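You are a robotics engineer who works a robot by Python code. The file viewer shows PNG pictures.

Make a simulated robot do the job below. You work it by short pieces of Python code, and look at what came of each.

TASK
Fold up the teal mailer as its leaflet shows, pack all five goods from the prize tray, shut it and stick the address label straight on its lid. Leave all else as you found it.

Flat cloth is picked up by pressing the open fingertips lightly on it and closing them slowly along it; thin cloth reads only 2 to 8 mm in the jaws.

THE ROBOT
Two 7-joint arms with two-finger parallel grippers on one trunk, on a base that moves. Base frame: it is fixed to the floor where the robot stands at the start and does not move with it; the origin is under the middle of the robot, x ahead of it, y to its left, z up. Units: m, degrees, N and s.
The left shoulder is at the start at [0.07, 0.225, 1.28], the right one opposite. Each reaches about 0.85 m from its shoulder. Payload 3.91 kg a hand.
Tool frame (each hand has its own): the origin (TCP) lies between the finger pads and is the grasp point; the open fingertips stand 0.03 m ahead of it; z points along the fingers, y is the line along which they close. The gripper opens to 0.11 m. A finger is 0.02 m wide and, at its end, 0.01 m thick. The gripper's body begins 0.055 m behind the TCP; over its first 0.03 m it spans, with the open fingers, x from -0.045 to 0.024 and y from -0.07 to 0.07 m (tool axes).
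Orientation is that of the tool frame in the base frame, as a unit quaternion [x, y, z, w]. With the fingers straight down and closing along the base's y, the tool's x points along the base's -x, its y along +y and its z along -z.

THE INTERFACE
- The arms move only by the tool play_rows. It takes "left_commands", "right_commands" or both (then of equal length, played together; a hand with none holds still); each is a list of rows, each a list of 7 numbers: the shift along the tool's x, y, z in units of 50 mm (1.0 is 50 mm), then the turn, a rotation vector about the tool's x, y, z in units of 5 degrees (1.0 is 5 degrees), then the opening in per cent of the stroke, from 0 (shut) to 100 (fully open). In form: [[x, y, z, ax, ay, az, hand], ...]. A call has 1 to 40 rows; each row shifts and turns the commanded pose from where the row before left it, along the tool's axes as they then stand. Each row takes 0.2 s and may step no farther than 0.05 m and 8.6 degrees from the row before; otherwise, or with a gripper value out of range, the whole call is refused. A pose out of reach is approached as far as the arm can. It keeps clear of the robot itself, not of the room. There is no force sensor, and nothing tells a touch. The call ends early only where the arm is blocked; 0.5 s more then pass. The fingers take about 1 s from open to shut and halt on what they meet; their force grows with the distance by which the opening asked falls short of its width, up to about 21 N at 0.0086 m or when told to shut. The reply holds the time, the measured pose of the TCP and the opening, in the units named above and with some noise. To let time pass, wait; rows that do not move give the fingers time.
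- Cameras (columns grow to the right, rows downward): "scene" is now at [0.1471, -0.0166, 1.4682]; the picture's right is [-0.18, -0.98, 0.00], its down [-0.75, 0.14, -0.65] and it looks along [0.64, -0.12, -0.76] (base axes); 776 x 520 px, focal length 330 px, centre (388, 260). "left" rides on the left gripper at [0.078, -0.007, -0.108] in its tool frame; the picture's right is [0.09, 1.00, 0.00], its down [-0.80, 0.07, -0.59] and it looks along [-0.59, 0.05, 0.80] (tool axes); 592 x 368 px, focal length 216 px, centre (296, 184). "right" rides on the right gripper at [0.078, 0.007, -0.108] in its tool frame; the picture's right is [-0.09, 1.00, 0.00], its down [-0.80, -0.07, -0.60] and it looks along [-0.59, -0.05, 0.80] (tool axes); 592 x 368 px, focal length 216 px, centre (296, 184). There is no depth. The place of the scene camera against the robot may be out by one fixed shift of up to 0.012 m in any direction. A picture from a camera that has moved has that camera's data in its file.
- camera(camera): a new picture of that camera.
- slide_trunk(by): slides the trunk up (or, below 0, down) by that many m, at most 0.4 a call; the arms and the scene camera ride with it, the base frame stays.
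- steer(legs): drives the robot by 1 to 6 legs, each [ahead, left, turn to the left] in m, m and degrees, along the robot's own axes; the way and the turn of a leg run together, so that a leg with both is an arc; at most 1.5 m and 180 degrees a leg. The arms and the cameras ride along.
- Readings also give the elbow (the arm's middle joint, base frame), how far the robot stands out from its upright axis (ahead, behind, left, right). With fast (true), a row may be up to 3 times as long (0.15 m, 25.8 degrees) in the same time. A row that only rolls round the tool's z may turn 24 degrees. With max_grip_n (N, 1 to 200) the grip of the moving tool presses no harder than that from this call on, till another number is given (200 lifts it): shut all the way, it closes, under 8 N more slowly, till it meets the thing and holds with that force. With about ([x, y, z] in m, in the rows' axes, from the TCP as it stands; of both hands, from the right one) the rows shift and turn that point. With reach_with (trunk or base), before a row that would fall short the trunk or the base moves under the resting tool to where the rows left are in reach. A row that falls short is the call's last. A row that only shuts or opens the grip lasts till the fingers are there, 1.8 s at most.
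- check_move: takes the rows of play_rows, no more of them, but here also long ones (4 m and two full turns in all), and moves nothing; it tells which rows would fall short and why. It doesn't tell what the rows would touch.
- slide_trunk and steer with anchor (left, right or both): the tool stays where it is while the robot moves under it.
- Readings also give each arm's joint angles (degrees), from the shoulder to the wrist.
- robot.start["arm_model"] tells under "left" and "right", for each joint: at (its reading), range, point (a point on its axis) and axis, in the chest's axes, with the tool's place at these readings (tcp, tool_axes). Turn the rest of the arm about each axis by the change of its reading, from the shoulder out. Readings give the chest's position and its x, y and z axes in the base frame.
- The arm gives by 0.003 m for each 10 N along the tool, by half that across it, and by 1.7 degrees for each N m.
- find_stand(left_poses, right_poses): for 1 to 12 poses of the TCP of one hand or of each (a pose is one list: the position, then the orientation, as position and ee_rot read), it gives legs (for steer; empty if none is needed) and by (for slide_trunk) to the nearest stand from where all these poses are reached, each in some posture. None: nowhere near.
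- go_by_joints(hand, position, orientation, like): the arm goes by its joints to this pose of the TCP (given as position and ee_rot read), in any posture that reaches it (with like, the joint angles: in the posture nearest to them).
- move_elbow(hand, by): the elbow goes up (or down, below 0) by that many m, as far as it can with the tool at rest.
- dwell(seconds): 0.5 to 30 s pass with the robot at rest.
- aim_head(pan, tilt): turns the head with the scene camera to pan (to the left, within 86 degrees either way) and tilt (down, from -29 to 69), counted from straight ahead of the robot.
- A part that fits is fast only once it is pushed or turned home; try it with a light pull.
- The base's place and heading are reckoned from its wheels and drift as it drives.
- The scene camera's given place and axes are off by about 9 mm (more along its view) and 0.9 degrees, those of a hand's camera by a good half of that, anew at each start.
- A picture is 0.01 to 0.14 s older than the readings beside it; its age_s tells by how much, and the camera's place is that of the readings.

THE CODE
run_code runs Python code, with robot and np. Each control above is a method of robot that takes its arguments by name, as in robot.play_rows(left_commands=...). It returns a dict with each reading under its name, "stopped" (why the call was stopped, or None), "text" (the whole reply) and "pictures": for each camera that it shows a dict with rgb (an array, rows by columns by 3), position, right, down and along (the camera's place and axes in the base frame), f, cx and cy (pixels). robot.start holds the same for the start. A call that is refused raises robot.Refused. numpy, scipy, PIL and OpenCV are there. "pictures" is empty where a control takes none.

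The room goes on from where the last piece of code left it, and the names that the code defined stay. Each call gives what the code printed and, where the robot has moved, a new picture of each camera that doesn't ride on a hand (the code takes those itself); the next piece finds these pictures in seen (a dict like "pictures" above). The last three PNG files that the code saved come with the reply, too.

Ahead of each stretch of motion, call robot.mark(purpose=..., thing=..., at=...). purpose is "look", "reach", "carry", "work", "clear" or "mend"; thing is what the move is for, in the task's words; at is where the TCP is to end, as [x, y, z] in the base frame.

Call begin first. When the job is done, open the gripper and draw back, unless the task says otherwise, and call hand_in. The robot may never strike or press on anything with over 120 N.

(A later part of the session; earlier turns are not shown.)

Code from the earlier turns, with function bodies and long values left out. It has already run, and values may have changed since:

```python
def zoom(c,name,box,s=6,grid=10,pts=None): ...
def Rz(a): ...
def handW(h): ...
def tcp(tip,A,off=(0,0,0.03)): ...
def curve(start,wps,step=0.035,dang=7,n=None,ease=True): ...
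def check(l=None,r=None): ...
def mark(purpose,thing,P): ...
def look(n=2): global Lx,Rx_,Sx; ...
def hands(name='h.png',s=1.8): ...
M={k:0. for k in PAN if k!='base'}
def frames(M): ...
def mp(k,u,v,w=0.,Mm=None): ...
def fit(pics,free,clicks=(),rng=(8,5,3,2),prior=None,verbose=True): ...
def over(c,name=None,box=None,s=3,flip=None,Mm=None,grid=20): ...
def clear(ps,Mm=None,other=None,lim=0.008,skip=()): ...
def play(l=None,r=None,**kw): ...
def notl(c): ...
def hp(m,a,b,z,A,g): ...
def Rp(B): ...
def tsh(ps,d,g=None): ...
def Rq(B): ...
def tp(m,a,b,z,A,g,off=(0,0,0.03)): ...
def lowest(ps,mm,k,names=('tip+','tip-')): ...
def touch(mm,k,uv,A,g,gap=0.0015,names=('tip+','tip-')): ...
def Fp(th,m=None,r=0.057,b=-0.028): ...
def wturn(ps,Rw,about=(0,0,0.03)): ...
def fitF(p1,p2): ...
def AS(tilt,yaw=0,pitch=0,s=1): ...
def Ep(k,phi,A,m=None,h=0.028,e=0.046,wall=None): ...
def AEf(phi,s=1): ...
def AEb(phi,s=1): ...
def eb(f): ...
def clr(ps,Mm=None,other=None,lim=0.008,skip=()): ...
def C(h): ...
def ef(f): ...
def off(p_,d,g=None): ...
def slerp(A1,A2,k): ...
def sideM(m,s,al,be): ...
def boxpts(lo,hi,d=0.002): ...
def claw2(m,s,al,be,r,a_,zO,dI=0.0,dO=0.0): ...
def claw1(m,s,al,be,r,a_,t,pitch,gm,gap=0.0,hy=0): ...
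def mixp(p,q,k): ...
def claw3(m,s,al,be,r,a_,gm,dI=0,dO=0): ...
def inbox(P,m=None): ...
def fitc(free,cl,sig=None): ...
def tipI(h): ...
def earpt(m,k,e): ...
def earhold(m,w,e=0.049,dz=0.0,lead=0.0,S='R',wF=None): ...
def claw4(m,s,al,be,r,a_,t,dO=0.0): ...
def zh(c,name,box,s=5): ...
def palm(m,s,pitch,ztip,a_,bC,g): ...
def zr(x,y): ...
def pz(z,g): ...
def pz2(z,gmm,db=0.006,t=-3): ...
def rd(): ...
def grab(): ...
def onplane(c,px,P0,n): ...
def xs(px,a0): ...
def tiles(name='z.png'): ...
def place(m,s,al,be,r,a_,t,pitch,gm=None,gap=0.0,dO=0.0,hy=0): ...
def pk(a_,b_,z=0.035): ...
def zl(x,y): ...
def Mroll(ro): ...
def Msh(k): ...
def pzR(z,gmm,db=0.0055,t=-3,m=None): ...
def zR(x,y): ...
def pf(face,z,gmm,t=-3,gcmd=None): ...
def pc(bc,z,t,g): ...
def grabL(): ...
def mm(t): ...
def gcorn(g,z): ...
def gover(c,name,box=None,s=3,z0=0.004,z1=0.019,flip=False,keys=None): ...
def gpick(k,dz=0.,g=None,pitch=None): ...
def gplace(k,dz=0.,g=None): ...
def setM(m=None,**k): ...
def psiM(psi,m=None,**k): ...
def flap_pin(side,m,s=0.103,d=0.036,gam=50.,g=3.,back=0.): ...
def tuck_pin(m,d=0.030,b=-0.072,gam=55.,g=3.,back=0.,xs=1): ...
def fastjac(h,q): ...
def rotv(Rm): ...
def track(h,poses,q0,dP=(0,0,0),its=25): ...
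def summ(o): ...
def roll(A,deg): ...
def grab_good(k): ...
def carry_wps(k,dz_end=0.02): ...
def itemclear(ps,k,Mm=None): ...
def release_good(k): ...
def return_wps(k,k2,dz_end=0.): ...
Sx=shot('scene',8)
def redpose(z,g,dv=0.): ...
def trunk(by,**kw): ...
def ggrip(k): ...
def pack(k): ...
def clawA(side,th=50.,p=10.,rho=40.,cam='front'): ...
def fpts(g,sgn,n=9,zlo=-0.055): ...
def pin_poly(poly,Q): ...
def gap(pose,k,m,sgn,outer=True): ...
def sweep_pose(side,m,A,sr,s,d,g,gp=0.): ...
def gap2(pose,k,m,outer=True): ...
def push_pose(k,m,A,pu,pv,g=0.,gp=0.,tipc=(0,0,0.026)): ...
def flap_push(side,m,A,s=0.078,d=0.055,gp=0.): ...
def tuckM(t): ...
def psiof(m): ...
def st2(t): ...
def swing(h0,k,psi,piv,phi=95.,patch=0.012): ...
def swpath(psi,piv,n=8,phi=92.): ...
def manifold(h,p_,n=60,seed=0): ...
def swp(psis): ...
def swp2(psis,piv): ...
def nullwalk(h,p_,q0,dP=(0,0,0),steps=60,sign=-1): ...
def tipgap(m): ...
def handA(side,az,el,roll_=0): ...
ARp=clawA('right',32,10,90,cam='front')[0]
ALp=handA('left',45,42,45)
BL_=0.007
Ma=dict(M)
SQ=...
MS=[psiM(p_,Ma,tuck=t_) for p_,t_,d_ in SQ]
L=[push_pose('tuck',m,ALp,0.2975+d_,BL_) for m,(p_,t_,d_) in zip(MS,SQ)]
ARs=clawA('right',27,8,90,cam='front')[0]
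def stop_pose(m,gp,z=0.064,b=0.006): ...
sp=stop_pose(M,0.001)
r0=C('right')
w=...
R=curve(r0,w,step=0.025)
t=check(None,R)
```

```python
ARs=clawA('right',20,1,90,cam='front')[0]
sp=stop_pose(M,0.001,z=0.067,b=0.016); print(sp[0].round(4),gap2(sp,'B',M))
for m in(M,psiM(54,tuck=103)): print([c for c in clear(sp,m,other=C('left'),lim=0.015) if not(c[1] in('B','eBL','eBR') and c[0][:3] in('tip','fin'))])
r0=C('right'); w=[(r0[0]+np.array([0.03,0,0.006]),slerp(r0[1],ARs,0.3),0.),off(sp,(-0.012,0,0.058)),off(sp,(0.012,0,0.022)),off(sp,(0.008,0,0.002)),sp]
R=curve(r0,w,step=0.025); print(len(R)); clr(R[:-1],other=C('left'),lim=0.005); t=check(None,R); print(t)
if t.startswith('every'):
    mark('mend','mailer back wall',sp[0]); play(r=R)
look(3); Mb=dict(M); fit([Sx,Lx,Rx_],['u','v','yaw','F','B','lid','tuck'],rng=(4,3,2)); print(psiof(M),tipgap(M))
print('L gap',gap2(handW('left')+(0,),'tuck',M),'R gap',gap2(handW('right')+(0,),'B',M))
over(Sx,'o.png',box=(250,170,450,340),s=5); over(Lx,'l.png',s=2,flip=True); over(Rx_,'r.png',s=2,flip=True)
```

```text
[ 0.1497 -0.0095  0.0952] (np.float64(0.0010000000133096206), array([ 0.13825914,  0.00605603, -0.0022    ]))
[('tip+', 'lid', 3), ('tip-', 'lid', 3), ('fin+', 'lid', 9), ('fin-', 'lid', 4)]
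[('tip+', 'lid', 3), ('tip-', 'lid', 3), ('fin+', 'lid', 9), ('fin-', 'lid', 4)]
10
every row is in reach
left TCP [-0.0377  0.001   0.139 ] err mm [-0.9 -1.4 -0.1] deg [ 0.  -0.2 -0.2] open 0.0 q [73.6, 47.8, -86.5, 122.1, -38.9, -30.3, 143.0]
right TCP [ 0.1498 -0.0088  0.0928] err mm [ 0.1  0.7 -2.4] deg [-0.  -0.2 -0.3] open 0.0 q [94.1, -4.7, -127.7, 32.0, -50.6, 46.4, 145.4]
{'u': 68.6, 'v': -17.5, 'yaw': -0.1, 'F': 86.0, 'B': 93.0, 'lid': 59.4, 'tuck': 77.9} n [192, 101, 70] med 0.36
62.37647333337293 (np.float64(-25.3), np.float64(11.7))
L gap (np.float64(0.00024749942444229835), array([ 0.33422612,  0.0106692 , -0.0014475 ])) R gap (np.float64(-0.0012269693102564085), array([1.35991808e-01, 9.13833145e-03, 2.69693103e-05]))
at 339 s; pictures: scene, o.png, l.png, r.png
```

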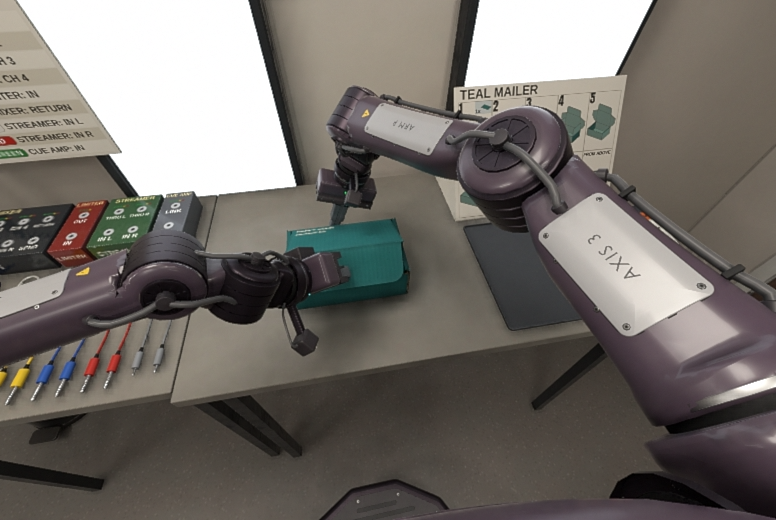

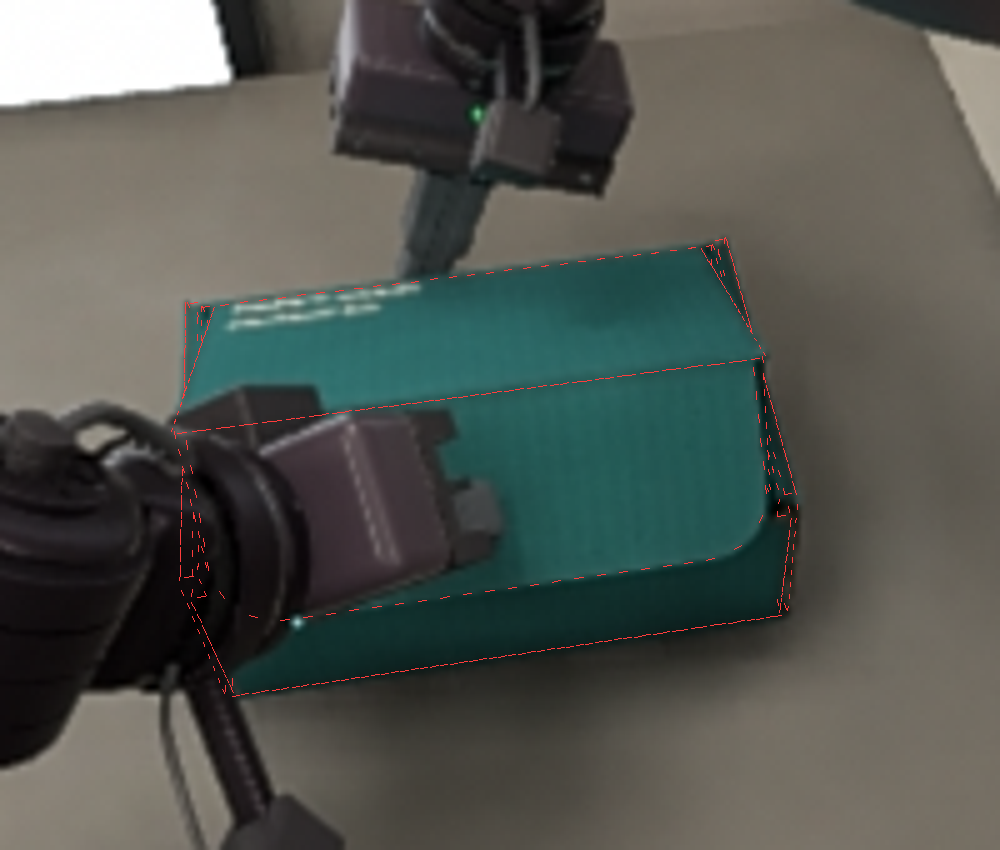

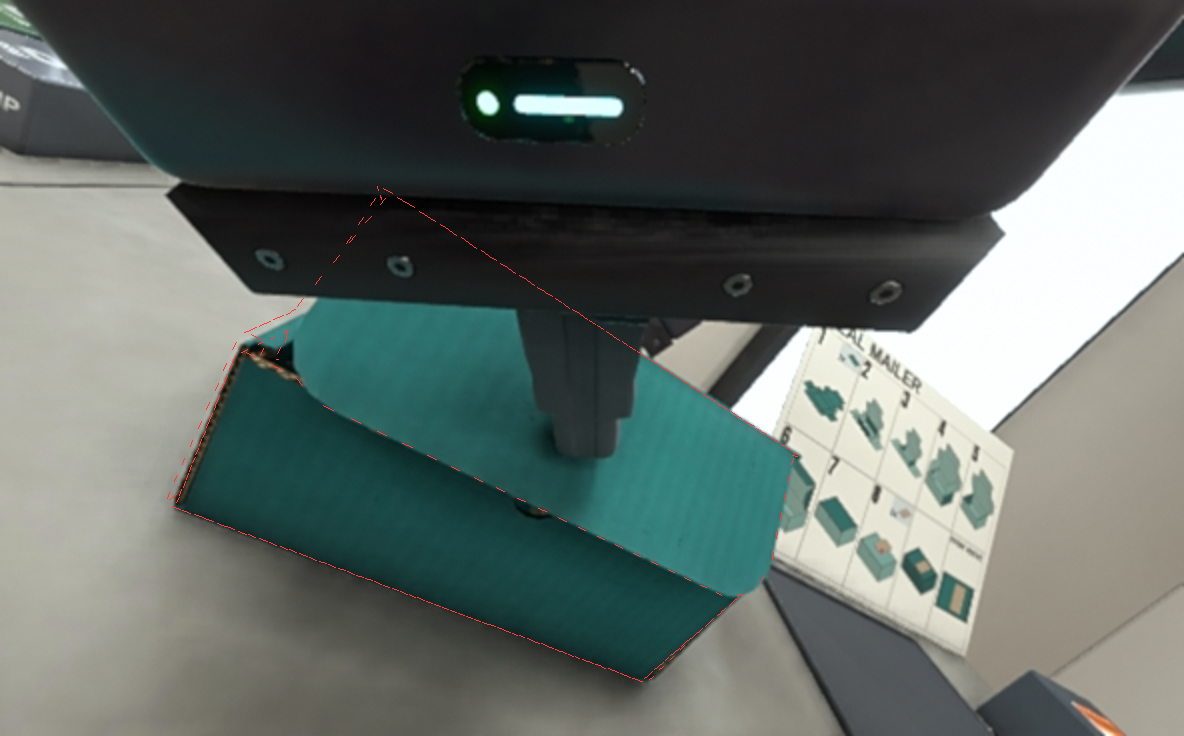

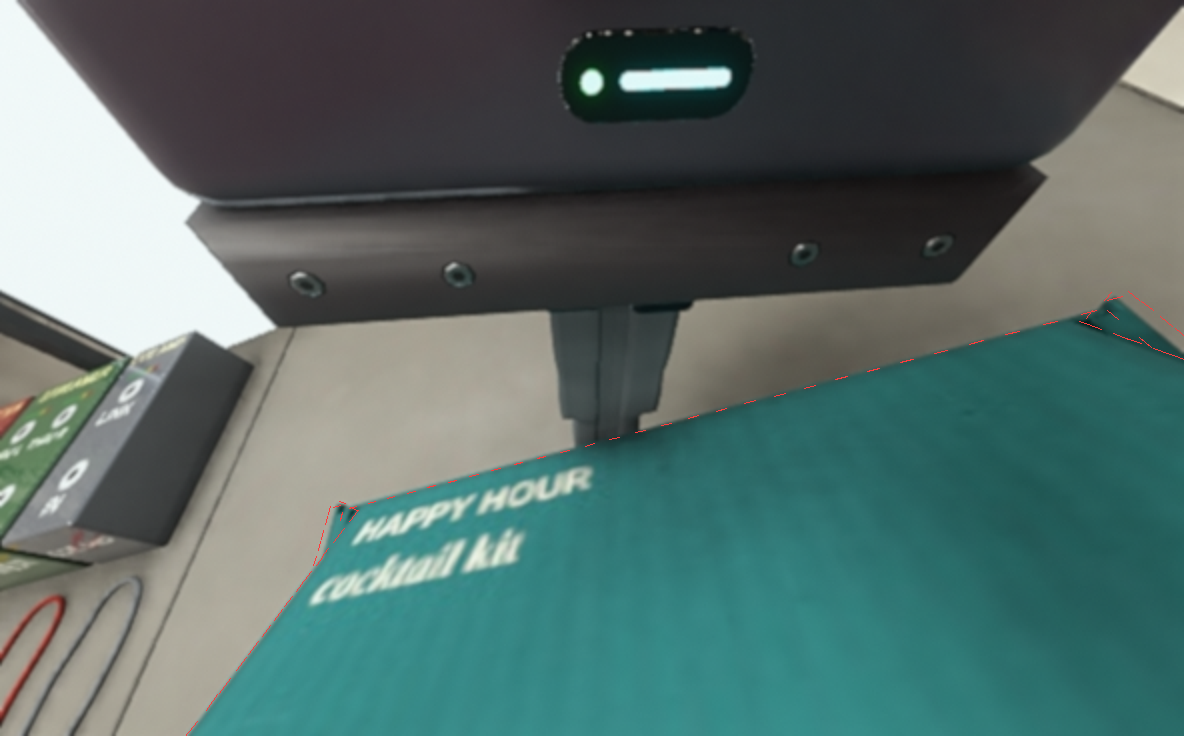

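```python
Ma=dict(M); la=handW('left')+(0.,); R_,t_=frames(M)['tuck']; dc=((la[0]+la[1]@np.array([0,0,0.026])-t_)@R_); print(dc)
def Lt(psi,tau,Mm=None,dd=0.):
    return push_pose('tuck',psiM(psi,Mm or Ma,tuck=tau),ALp,dc[0]+dd,dc[1])
e0=C('left')[0]-Lt(psiof(M),M['tuck'])[0]; print(e0.round(4))
SQ=[(61.8,80),(60.5,85),(59,90),(57.5,95),(56.3,100),(55.5,104),(55.2,107),(55.2,108.5)]
print([tipgap(psiM(a,Ma,tuck=b)) for a,b in SQ])
L=[off(Lt(a,b),e0) for a,b in SQ[:4]]; t=check(L,None); print(t)
mark('work','mailer tuck flap',Lt(*SQ[-1])[0]); play(l=L); M.update(psiM(57.5,tuck=95.))
look(3); fit([Sx,Lx,Rx_],['u','v','yaw','F','B','lid','tuck'],rng=(5,4,3,2)); print(psiof(M),tipgap(M))
print('L gap',gap2(handW('left')+(0,),'tuck',M),'R gap',gap2(handW('right')+(0,),'B',M))
over(Sx,'o.png',box=(250,170,450,340),s=5); over(Lx,'l.png',s=2,flip=True)
```

```text
[ 0.3386573   0.00478533 -0.01092087]
[0.0007 0.0015 0.0002]
[(np.float64(-23.1), np.float64(11.8)), (np.float64(-17.9), np.float64(11.9)), (np.float64(-12.3), np.float64(12.8)), (np.float64(-6.5), np.float64(13.8)), (np.float64(-0.6), np.float64(14.2)), (np.float64(4.2), np.float64(14.4)), (np.float64(7.8), np.float64(13.8)), (np.float64(9.5), np.float64(13.3))]
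every row is in reach
left TCP [-0.0288  0.0009  0.143 ] err mm [-3.4 -1.5 -0.6] deg [-0.  -0.1 -0.3] open 0.0 q [74.2, 47.2, -85.7, 120.3, -39.9, -28.6, 143.1]
right TCP [ 0.1496 -0.0089  0.0929] err mm [-0.1  0.7 -2.3] deg [ 0.  -0.2 -0.3] open 0.0 q [94.1, -4.7, -127.6, 32.0, -50.5, 46.3, 145.5]
{'u': 66.8, 'v': -17.1, 'yaw': -0.1, 'F': 85.8, 'B': 91.9, 'lid': 57.1, 'tuck': 90.0} n [186, 103, 65] med 0.28
58.954586961780734 (np.float64(-10.4), np.float64(13.0))
L gap (np.float64(-0.00044601105787248833), array([ 0.33266007,  0.01309321, -0.00075399])) R gap (np.float64(-0.000826686048767365), array([ 0.13597505,  0.00863258, -0.00037331]))
at 341 s; pictures: scene, o.png, l.png
```

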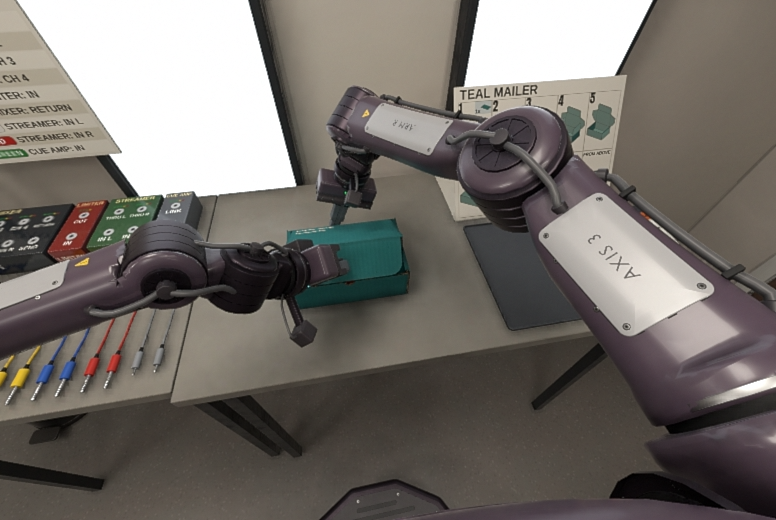

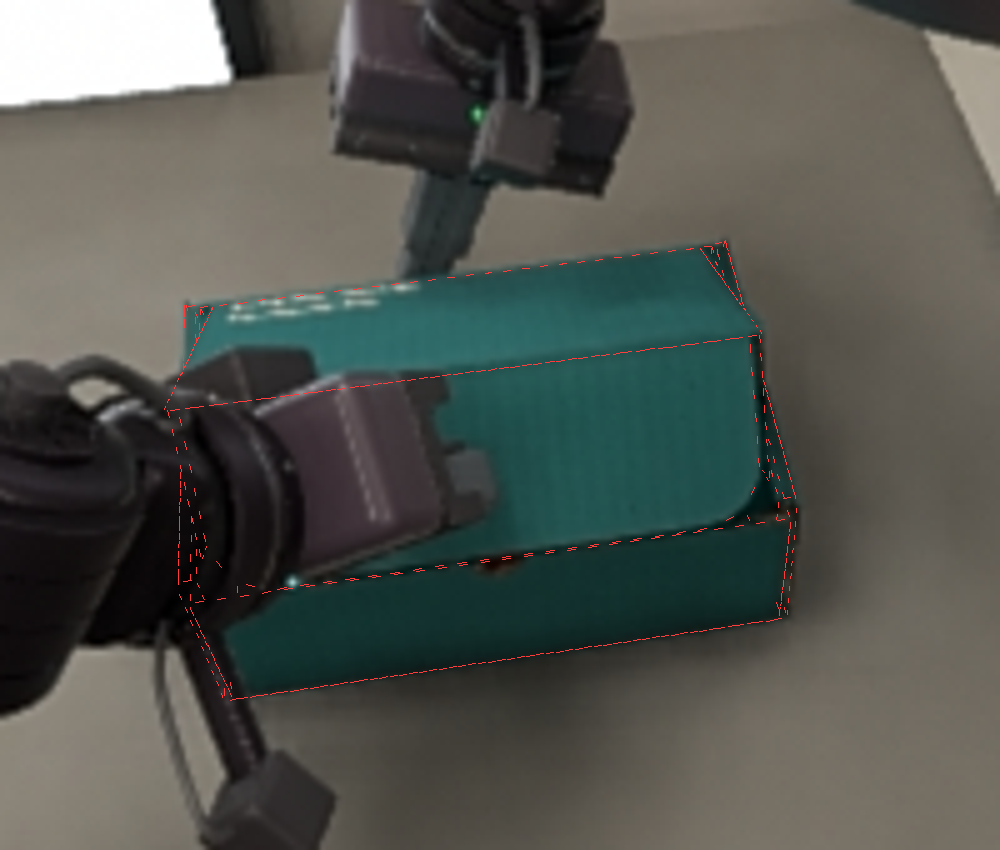

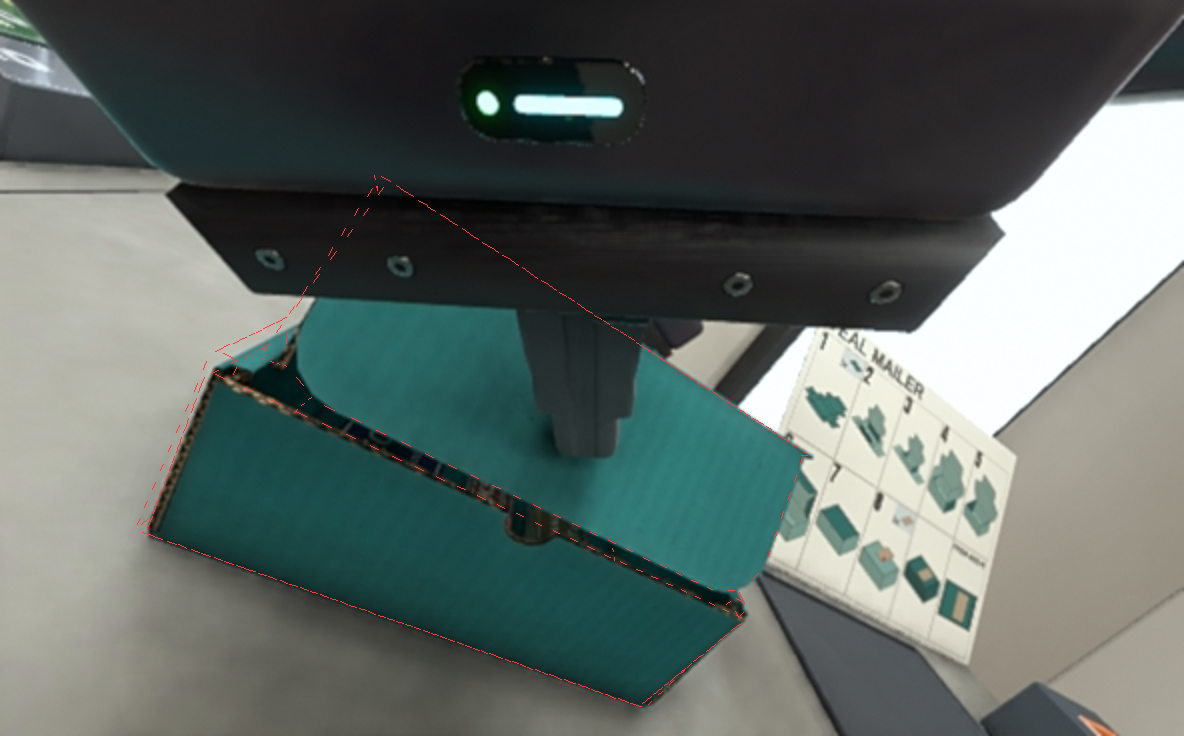

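```python
def rebase():
    global Ma,dc,e0
    Ma=dict(M); la=handW('left')+(0.,); R_,t_=frames(M)['tuck']; dc=((la[0]+la[1]@np.array([0,0,0.026])-t_)@R_); e0=C('left')[0]-Lt(psiof(M),M['tuck'])[0]; print('dc',dc.round(4),'e0',e0.round(4))
rebase()
SQ=[(58.6,93),(58,98),(57.7,103),(57.7,106.5),(57.8,108)]
print([tipgap(psiM(a,Ma,tuck=b)) for a,b in SQ])
L=[off(Lt(a,b),e0) for a,b in SQ]
play(l=L); M.update(psiM(57.8,tuck=106.))
look(3); fit([Sx,Lx,Rx_],['u','v','yaw','F','B','lid','tuck'],rng=(5,4,3,2)); print(psiof(M),tipgap(M))
print('L gap',gap2(handW('left')+(0,),'tuck',M),'R gap',gap2(handW('right')+(0,),'B',M))
over(Sx,'o.png',box=(250,170,450,340),s=5); over(Lx,'l.png',s=2,flip=True); zh(Lx,'z.png',(100,250,850,736),s=3)
```

```text
dc [ 0.3372  0.0042 -0.0109] e0 [0.0038 0.0016 0.0003]
[(np.float64(-7.1), np.float64(12.1)), (np.float64(-1.5), np.float64(10.9)), (np.float64(4.4), np.float64(9.2)), (np.float64(8.5), np.float64(7.9)), (np.float64(10.3), np.float64(7.1))]
left TCP [-0.0183  0.0014  0.1395] err mm [-3.1 -1.1  0.8] deg [-0.1 -0.2 -0.3] open 0.0 q [74.8, 46.5, -86.9, 118.1, -38.4, -27.7, 141.9]
right TCP [ 0.1496 -0.0089  0.0929] err mm [-0.1  0.6 -2.3] deg [-0.  -0.3 -0.3] open 0.0 q [94.1, -4.7, -127.7, 31.9, -50.5, 46.4, 145.4]
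{'u': 67.4, 'v': -17.5, 'yaw': -0.1, 'F': 85.8, 'B': 92.3, 'lid': 56.3, 'tuck': 108.9} n [177, 109, 67] med 0.24
58.603386960524944 (np.float64(10.6), np.float64(4.8))
L gap (np.float64(1.7411439357678657e-05), array([ 0.33243851,  0.01386932, -0.00121741])) R gap (np.float64(-0.0009612205335252091), array([ 0.13600378,  0.00898299, -0.00023878]))
at 342 s; pictures: scene, o.png, l.png, z.png
```

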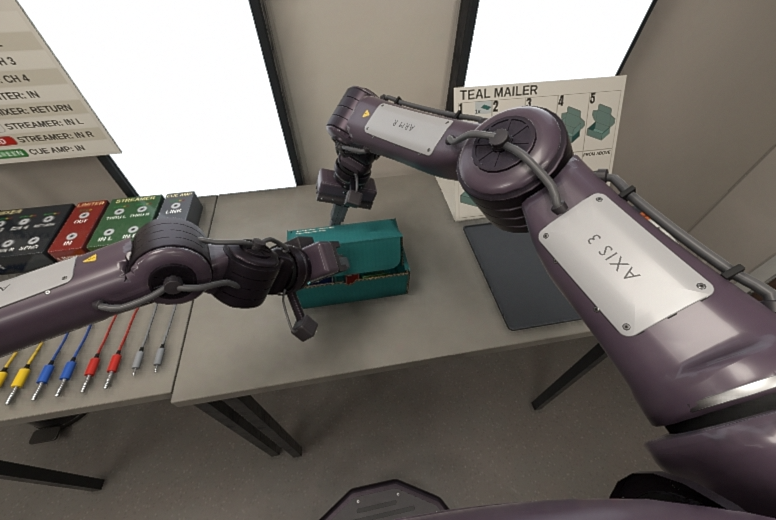

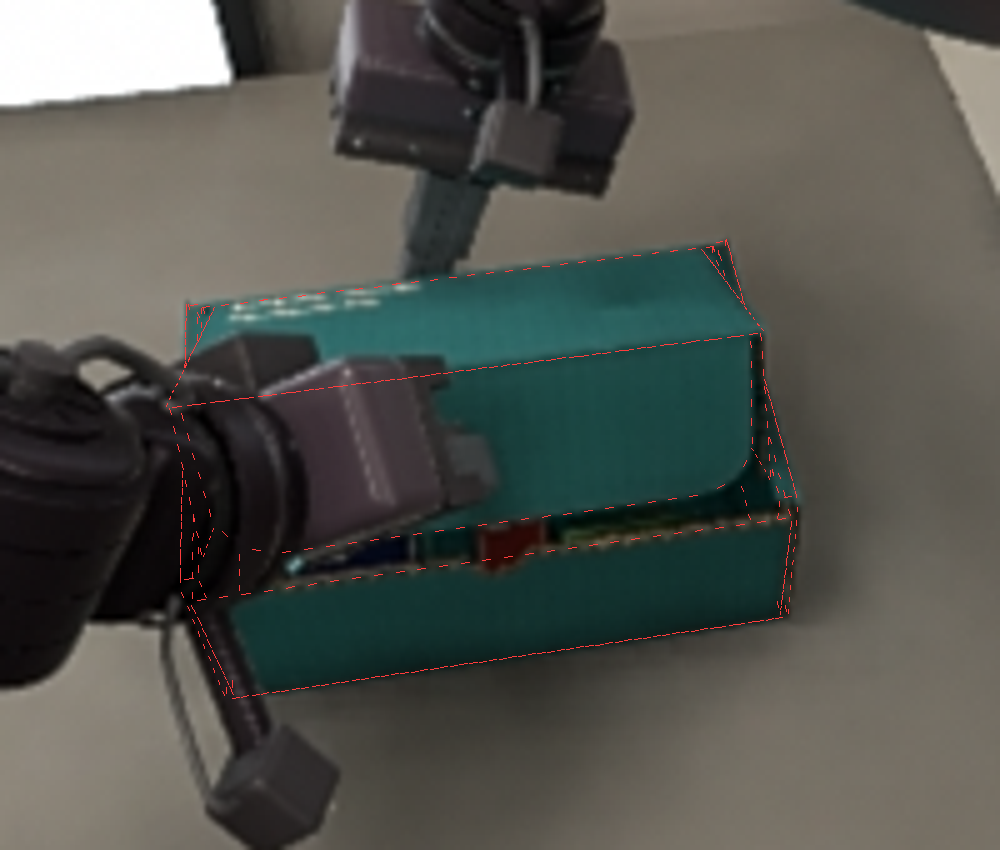

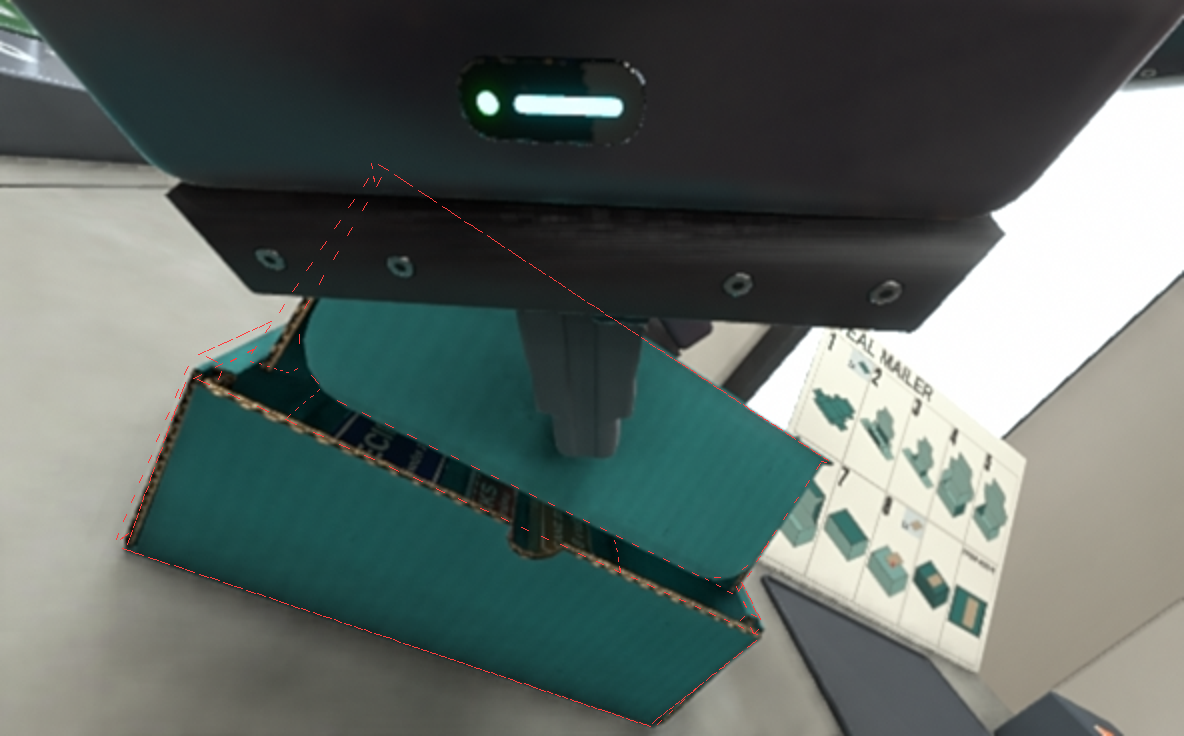

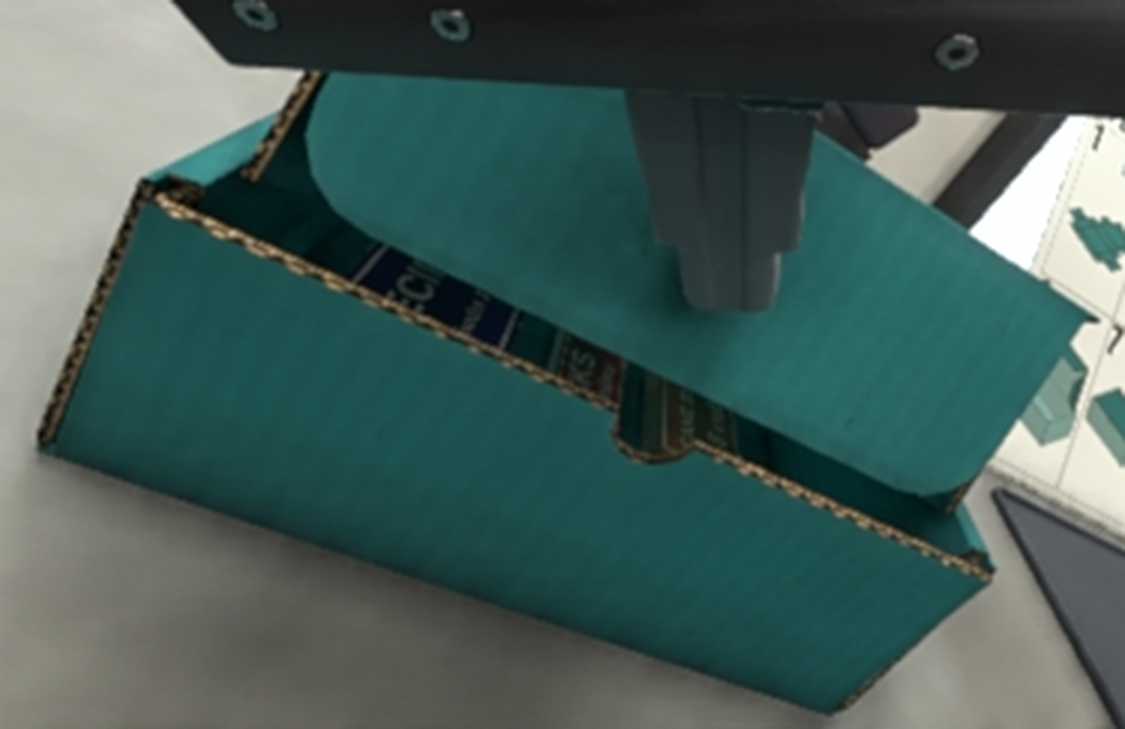

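```python
rebase()
SQ=[(59.8,108),(62,107),(64.5,105.5),(67,104),(69,102.5),(70,101.5)]
print([tipgap(psiM(a,Ma,tuck=b)) for a,b in SQ])
L=[off(Lt(a,b),e0*[0.6,1,0]) for a,b in SQ]; print([[c for c in clear(Lt(a,b),psiM(a,Ma,tuck=b),lim=0.012) if c[1]!='tuck'] for a,b in SQ[-3:]])
play(l=L); M.update(psiM(70,tuck=101.5))
look(3); fit([Sx,Lx,Rx_],['u','v','yaw','F','B','lid'],rng=(5,4,3,2)); print(psiof(M),tipgap(M))
print('L gap',gap2(handW('left')+(0,),'tuck',M),'R gap',gap2(handW('right')+(0,),'B',M))
over(Sx,'o.png',box=(250,170,450,340),s=5); over(Lx,'l.png',s=2,flip=True); zh(Lx,'z.png',(100,250,850,736),s=3)
```

```text
dc [ 0.3336  0.005  -0.0123] e0 [ 0.003   0.0012 -0.0009]
[(np.float64(9.4), np.float64(2.1)), (np.float64(8.2), np.float64(-3.1)), (np.float64(6.5), np.float64(-9.0)), (np.float64(5.2), np.float64(-15.0)), (np.float64(3.9), np.float64(-19.8)), (np.float64(3.0), np.float64(-22.2))]
[[('tip+', 'F', 9)], [('tip+', 'F', 6), ('tip-', 'F', 11)], [('tip+', 'F', 4), ('tip-', 'F', 10)]]
left TCP [-0.0298  0.0018  0.1122] err mm [-3.1 -0.7  0. ] deg [ 0.  -0.2 -0.2] open 0.0 q [71.0, 47.2, -89.0, 118.5, -33.3, -30.1, 137.5]
right TCP [ 0.1496 -0.0089  0.0929] err mm [-0.1  0.6 -2.3] deg [-0.  -0.2 -0.3] open 0.0 q [94.1, -4.7, -127.7, 32.0, -50.5, 46.3, 145.4]
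{'u': 67.1, 'v': -17.5, 'yaw': -0.1, 'F': 86.5, 'B': 92.0, 'lid': 68.4} n [177, 105, 67] med 0.34
70.43410373173614 (np.float64(2.6), np.float64(-23.4))
L gap (np.float64(0.0012530467758732078), array([ 0.33225543,  0.0143089 , -0.00245305])) R gap (np.float64(-0.0009571452124647029), array([ 0.13596778,  0.0090542 , -0.00024285]))
at 344 s; pictures: scene, o.png, l.png, z.png
```

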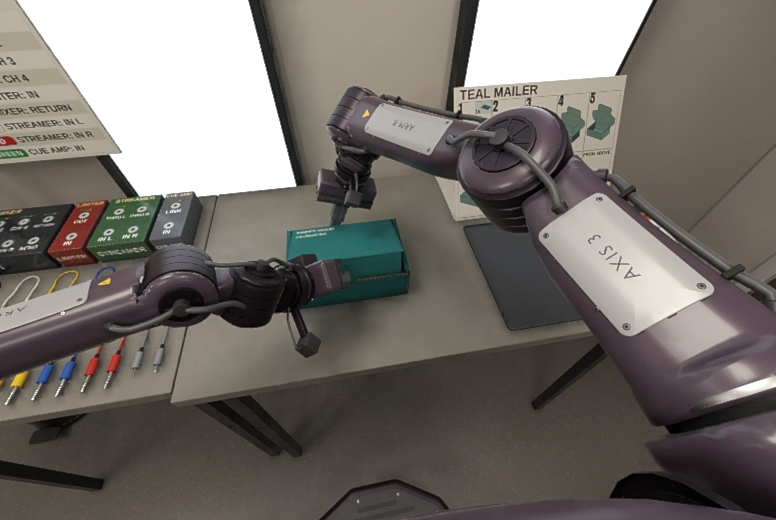

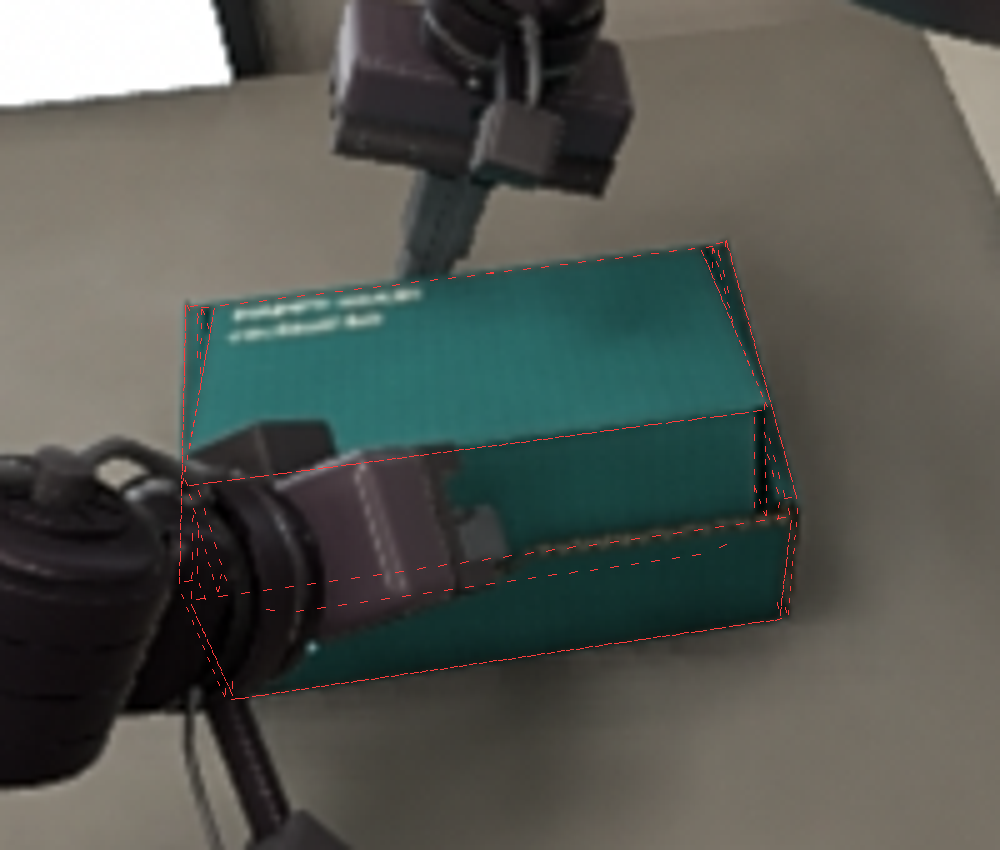

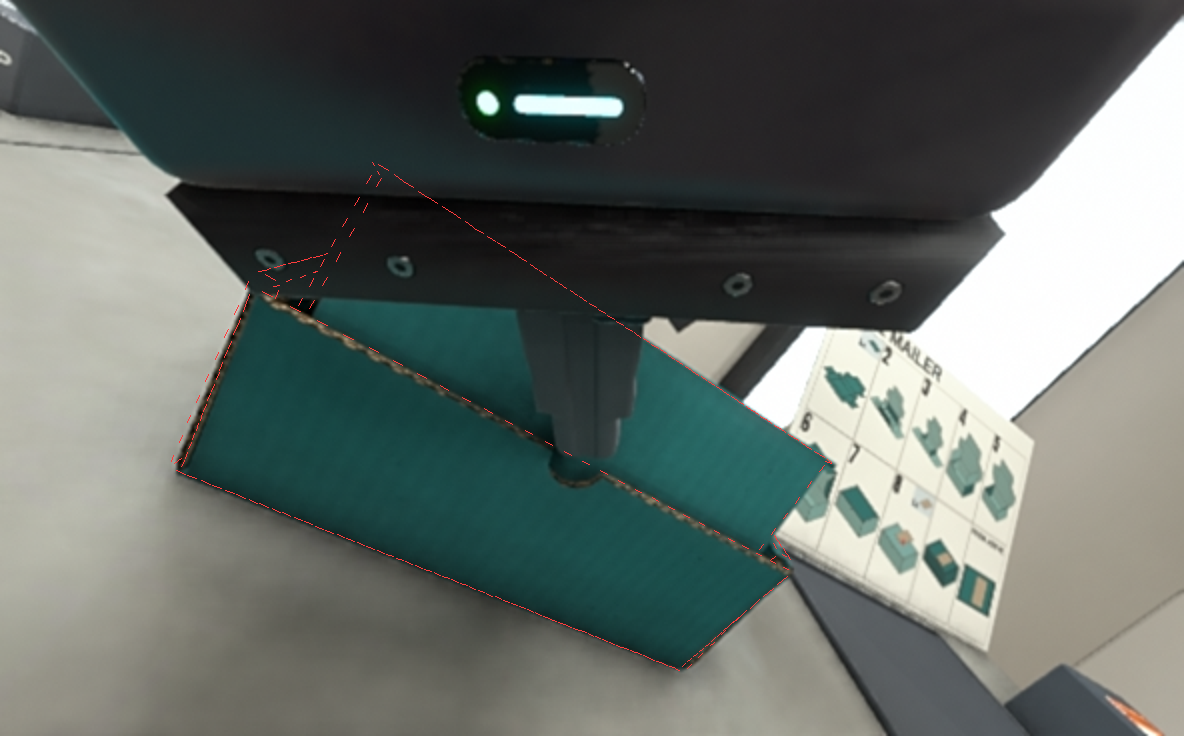

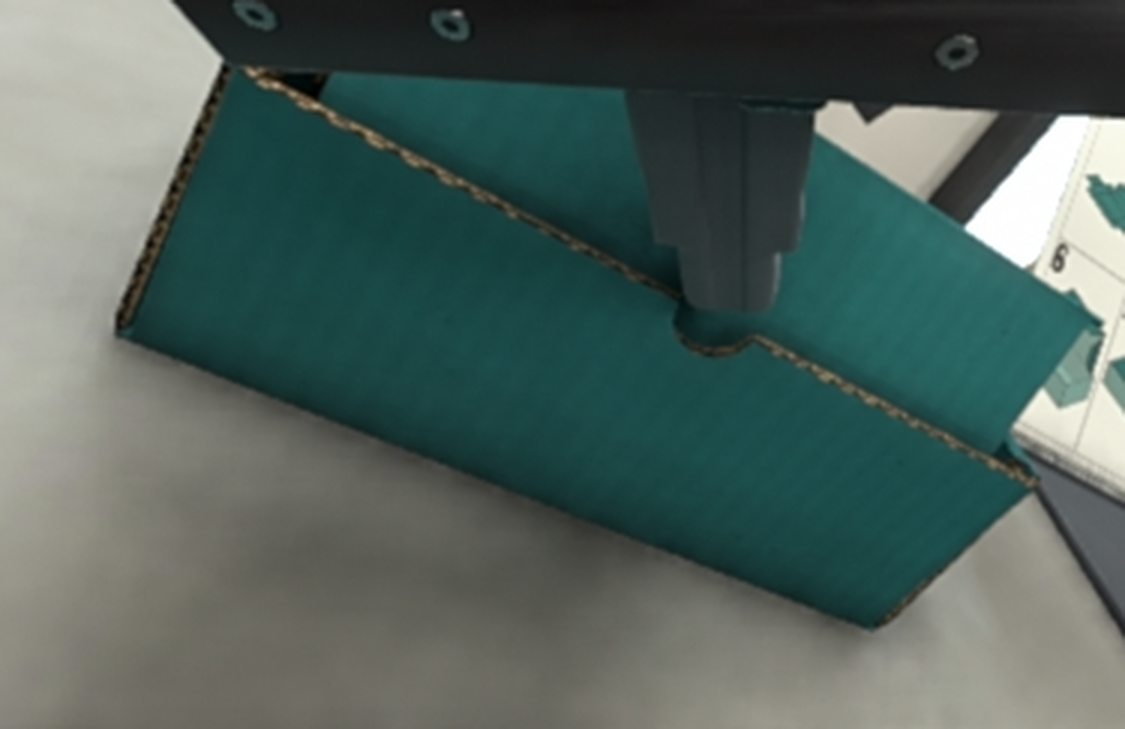

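```python
M['tuck']=102.5; Mq=setM(u=M['u']+2)
tg=push_pose('lid',Mq,ARp,0.152+0.118,0.0,gp=0.002); r0=C('right')
w=[off(r0,(0.008,0,0.012)),(r0[0]+np.array([-0.004,-0.003,0.045]),slerp(r0[1],ARp,0.2),0.),off(tg,(0.03,0,0.016)),off(tg,(0.003,0,0.008)),tg]
R=curve(r0,w,step=0.025); print(len(R)); clr(R[1:-1],Mq,other=C('left'),lim=0.005); t=check(None,R); print(t,clear(tg,Mq,other=C('left')))
if t.startswith('every'):
    mark('reach','mailer lid',tg[0]); play(r=R)
look(3); fit([Sx,Lx,Rx_],['u','v','yaw','F','B','lid'],rng=(5,4,3,2)); print(psiof(M),tipgap(M))
print('L gap',gap2(handW('left')+(0,),'tuck',M),'R gap',gap2(handW('right')+(0,),'lid',M))
over(Sx,'o.png',box=(250,170,450,340),s=5); over(Lx,'l.png',s=2,flip=True)
```

```text
9
every row is in reach [('tip+', 'lid', 7), ('tip-', 'lid', 3)]
left TCP [-0.0289  0.0006  0.1113] err mm [-2.2 -1.8 -0.9] deg [ 0.  -0.2 -0. ] open 0.0 q [71.0, 47.0, -89.0, 118.2, -33.2, -30.1, 137.5]
right TCP [ 0.0302 -0.0323  0.1528] err mm [-0.2 -1.3 -0.9] deg [ 0. -0.  0.] open 0.0 q [96.3, 36.6, -100.8, 95.6, -49.2, 10.2, 156.4]
{'u': 69.0, 'v': -16.8, 'yaw': -0.1, 'F': 86.1, 'B': 91.6, 'lid': 69.1} n [135, 104, 130] med 0.36
70.67685656077654 (np.float64(5.0), np.float64(-24.1))
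L gap (np.float64(0.003381989350515686), array([ 0.33272091,  0.01267325, -0.00458199])) R gap (np.float64(0.0014244019068815792), array([ 0.27654768, -0.00843538, -0.0026244 ]))
at 346 s; pictures: scene, o.png, l.png
```

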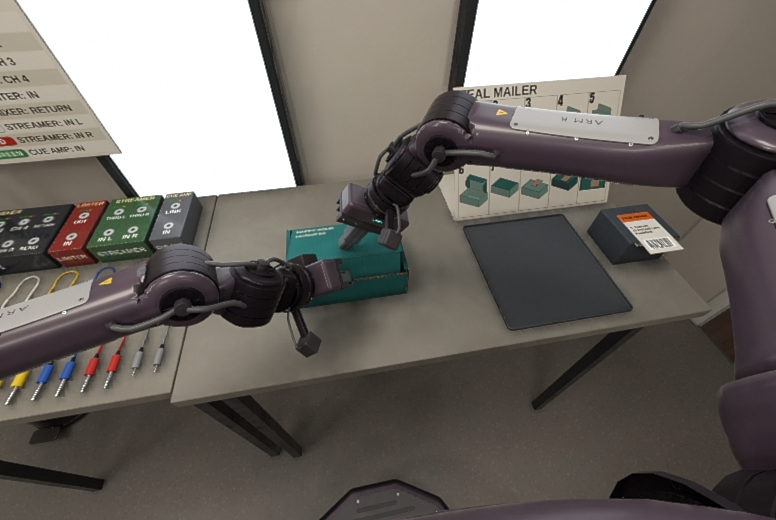

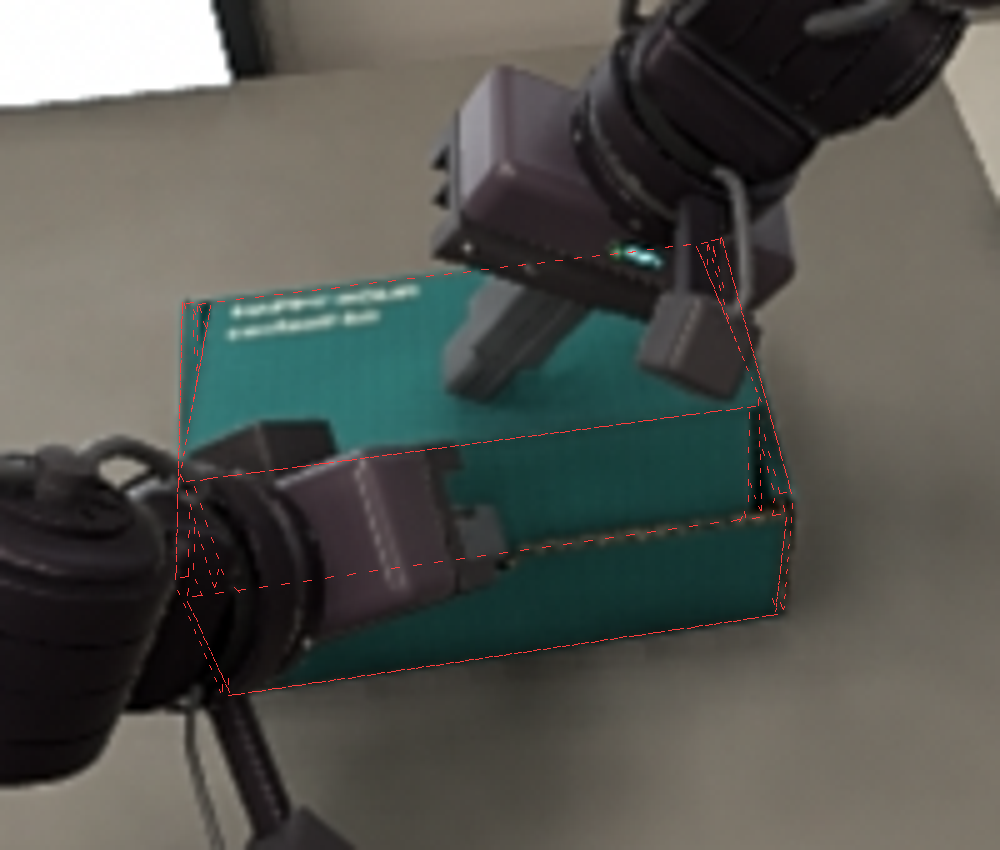

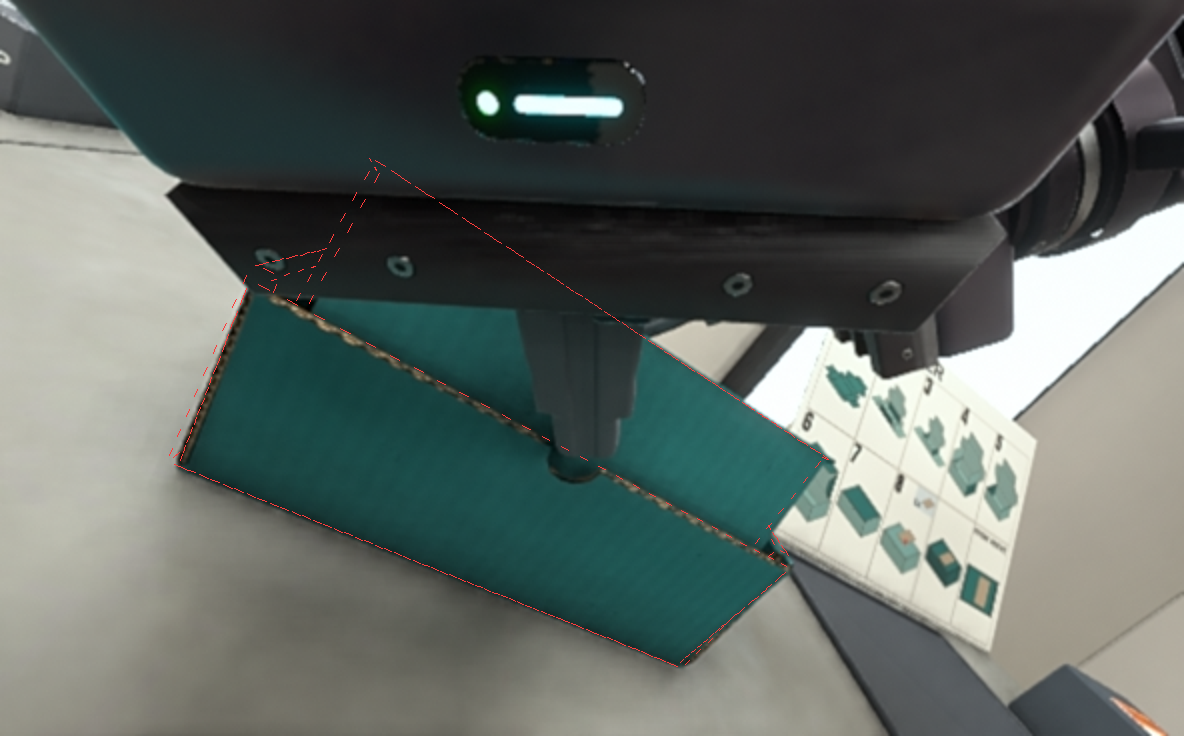

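```python
Ma=dict(M); l0=C('left'); AW=handA('left',60,48,30)
PS=[71.5,73,76,79.5,83,86,88.5,90.3,91.3,91.8]
R=[push_pose('lid',psiM(p_,Ma),ARp,0.152+0.118,0.0) for p_ in PS]
L=[l0]+curve(l0,[off(l0,(-0.016,0.012,0.012)),(tcp(mp('base',-0.085,0.10,0.135),slerp(l0[1],AW,0.6)),slerp(l0[1],AW,0.6),0.),(tcp(mp('base',-0.03,0.15,0.15),AW),AW,0.)],n=len(PS)-1)
print([[c for c in clear(a_,psiM(p_,Ma,tuck=100),other=b_,lim=0.008)] for a_,b_,p_ in zip(L,R,PS)][2:]); t=check(L,R); print(t)
if t.startswith('every'):
    mark('work','mailer lid',R[-1][0]); play(l=L,r=R); M.update(psiM(91,tuck=90.,fL=88.,fR=88.))
look(3); fit([Sx,Lx,Rx_],['u','v','yaw','F','B'],rng=(5,4,3,2)); print(psiof(M),tipgap(M),'R gap',gap2(handW('right')+(0,),'lid',M))
zoom(Sx,'o.png',(260,190,440,330),s=6,grid=0); hands('h.png')
```

```text
[[], [], [], [], [], [], [], []]
every row is in reach
left TCP [0.0281 0.1502 0.1741] err mm [-1.1 -0.4 -0.2] deg [-0.3 -0.   0. ] open 0.0 q [84.3, 61.9, -85.5, 105.1, -49.5, 9.4, 105.1]
right TCP [ 0.0172 -0.0311  0.1078] err mm [-2.  -0.8  1.1] deg [ 0.3 -0.   0.1] open 0.0 q [91.0, 37.1, -102.1, 96.4, -45.4, 6.2, 154.0]
{'u': 66.2, 'v': -18.7, 'yaw': -0.2, 'F': 85.6, 'B': 90.7} n [170, 171, 134] med 0.53
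90.13542714316992 (np.float64(7.4), np.float64(-73.2)) R gap (np.float64(-0.002528858084800351), array([ 0.27772063, -0.00295729,  0.00132886]))
at 349 s; pictures: scene, o.png, h.png
```

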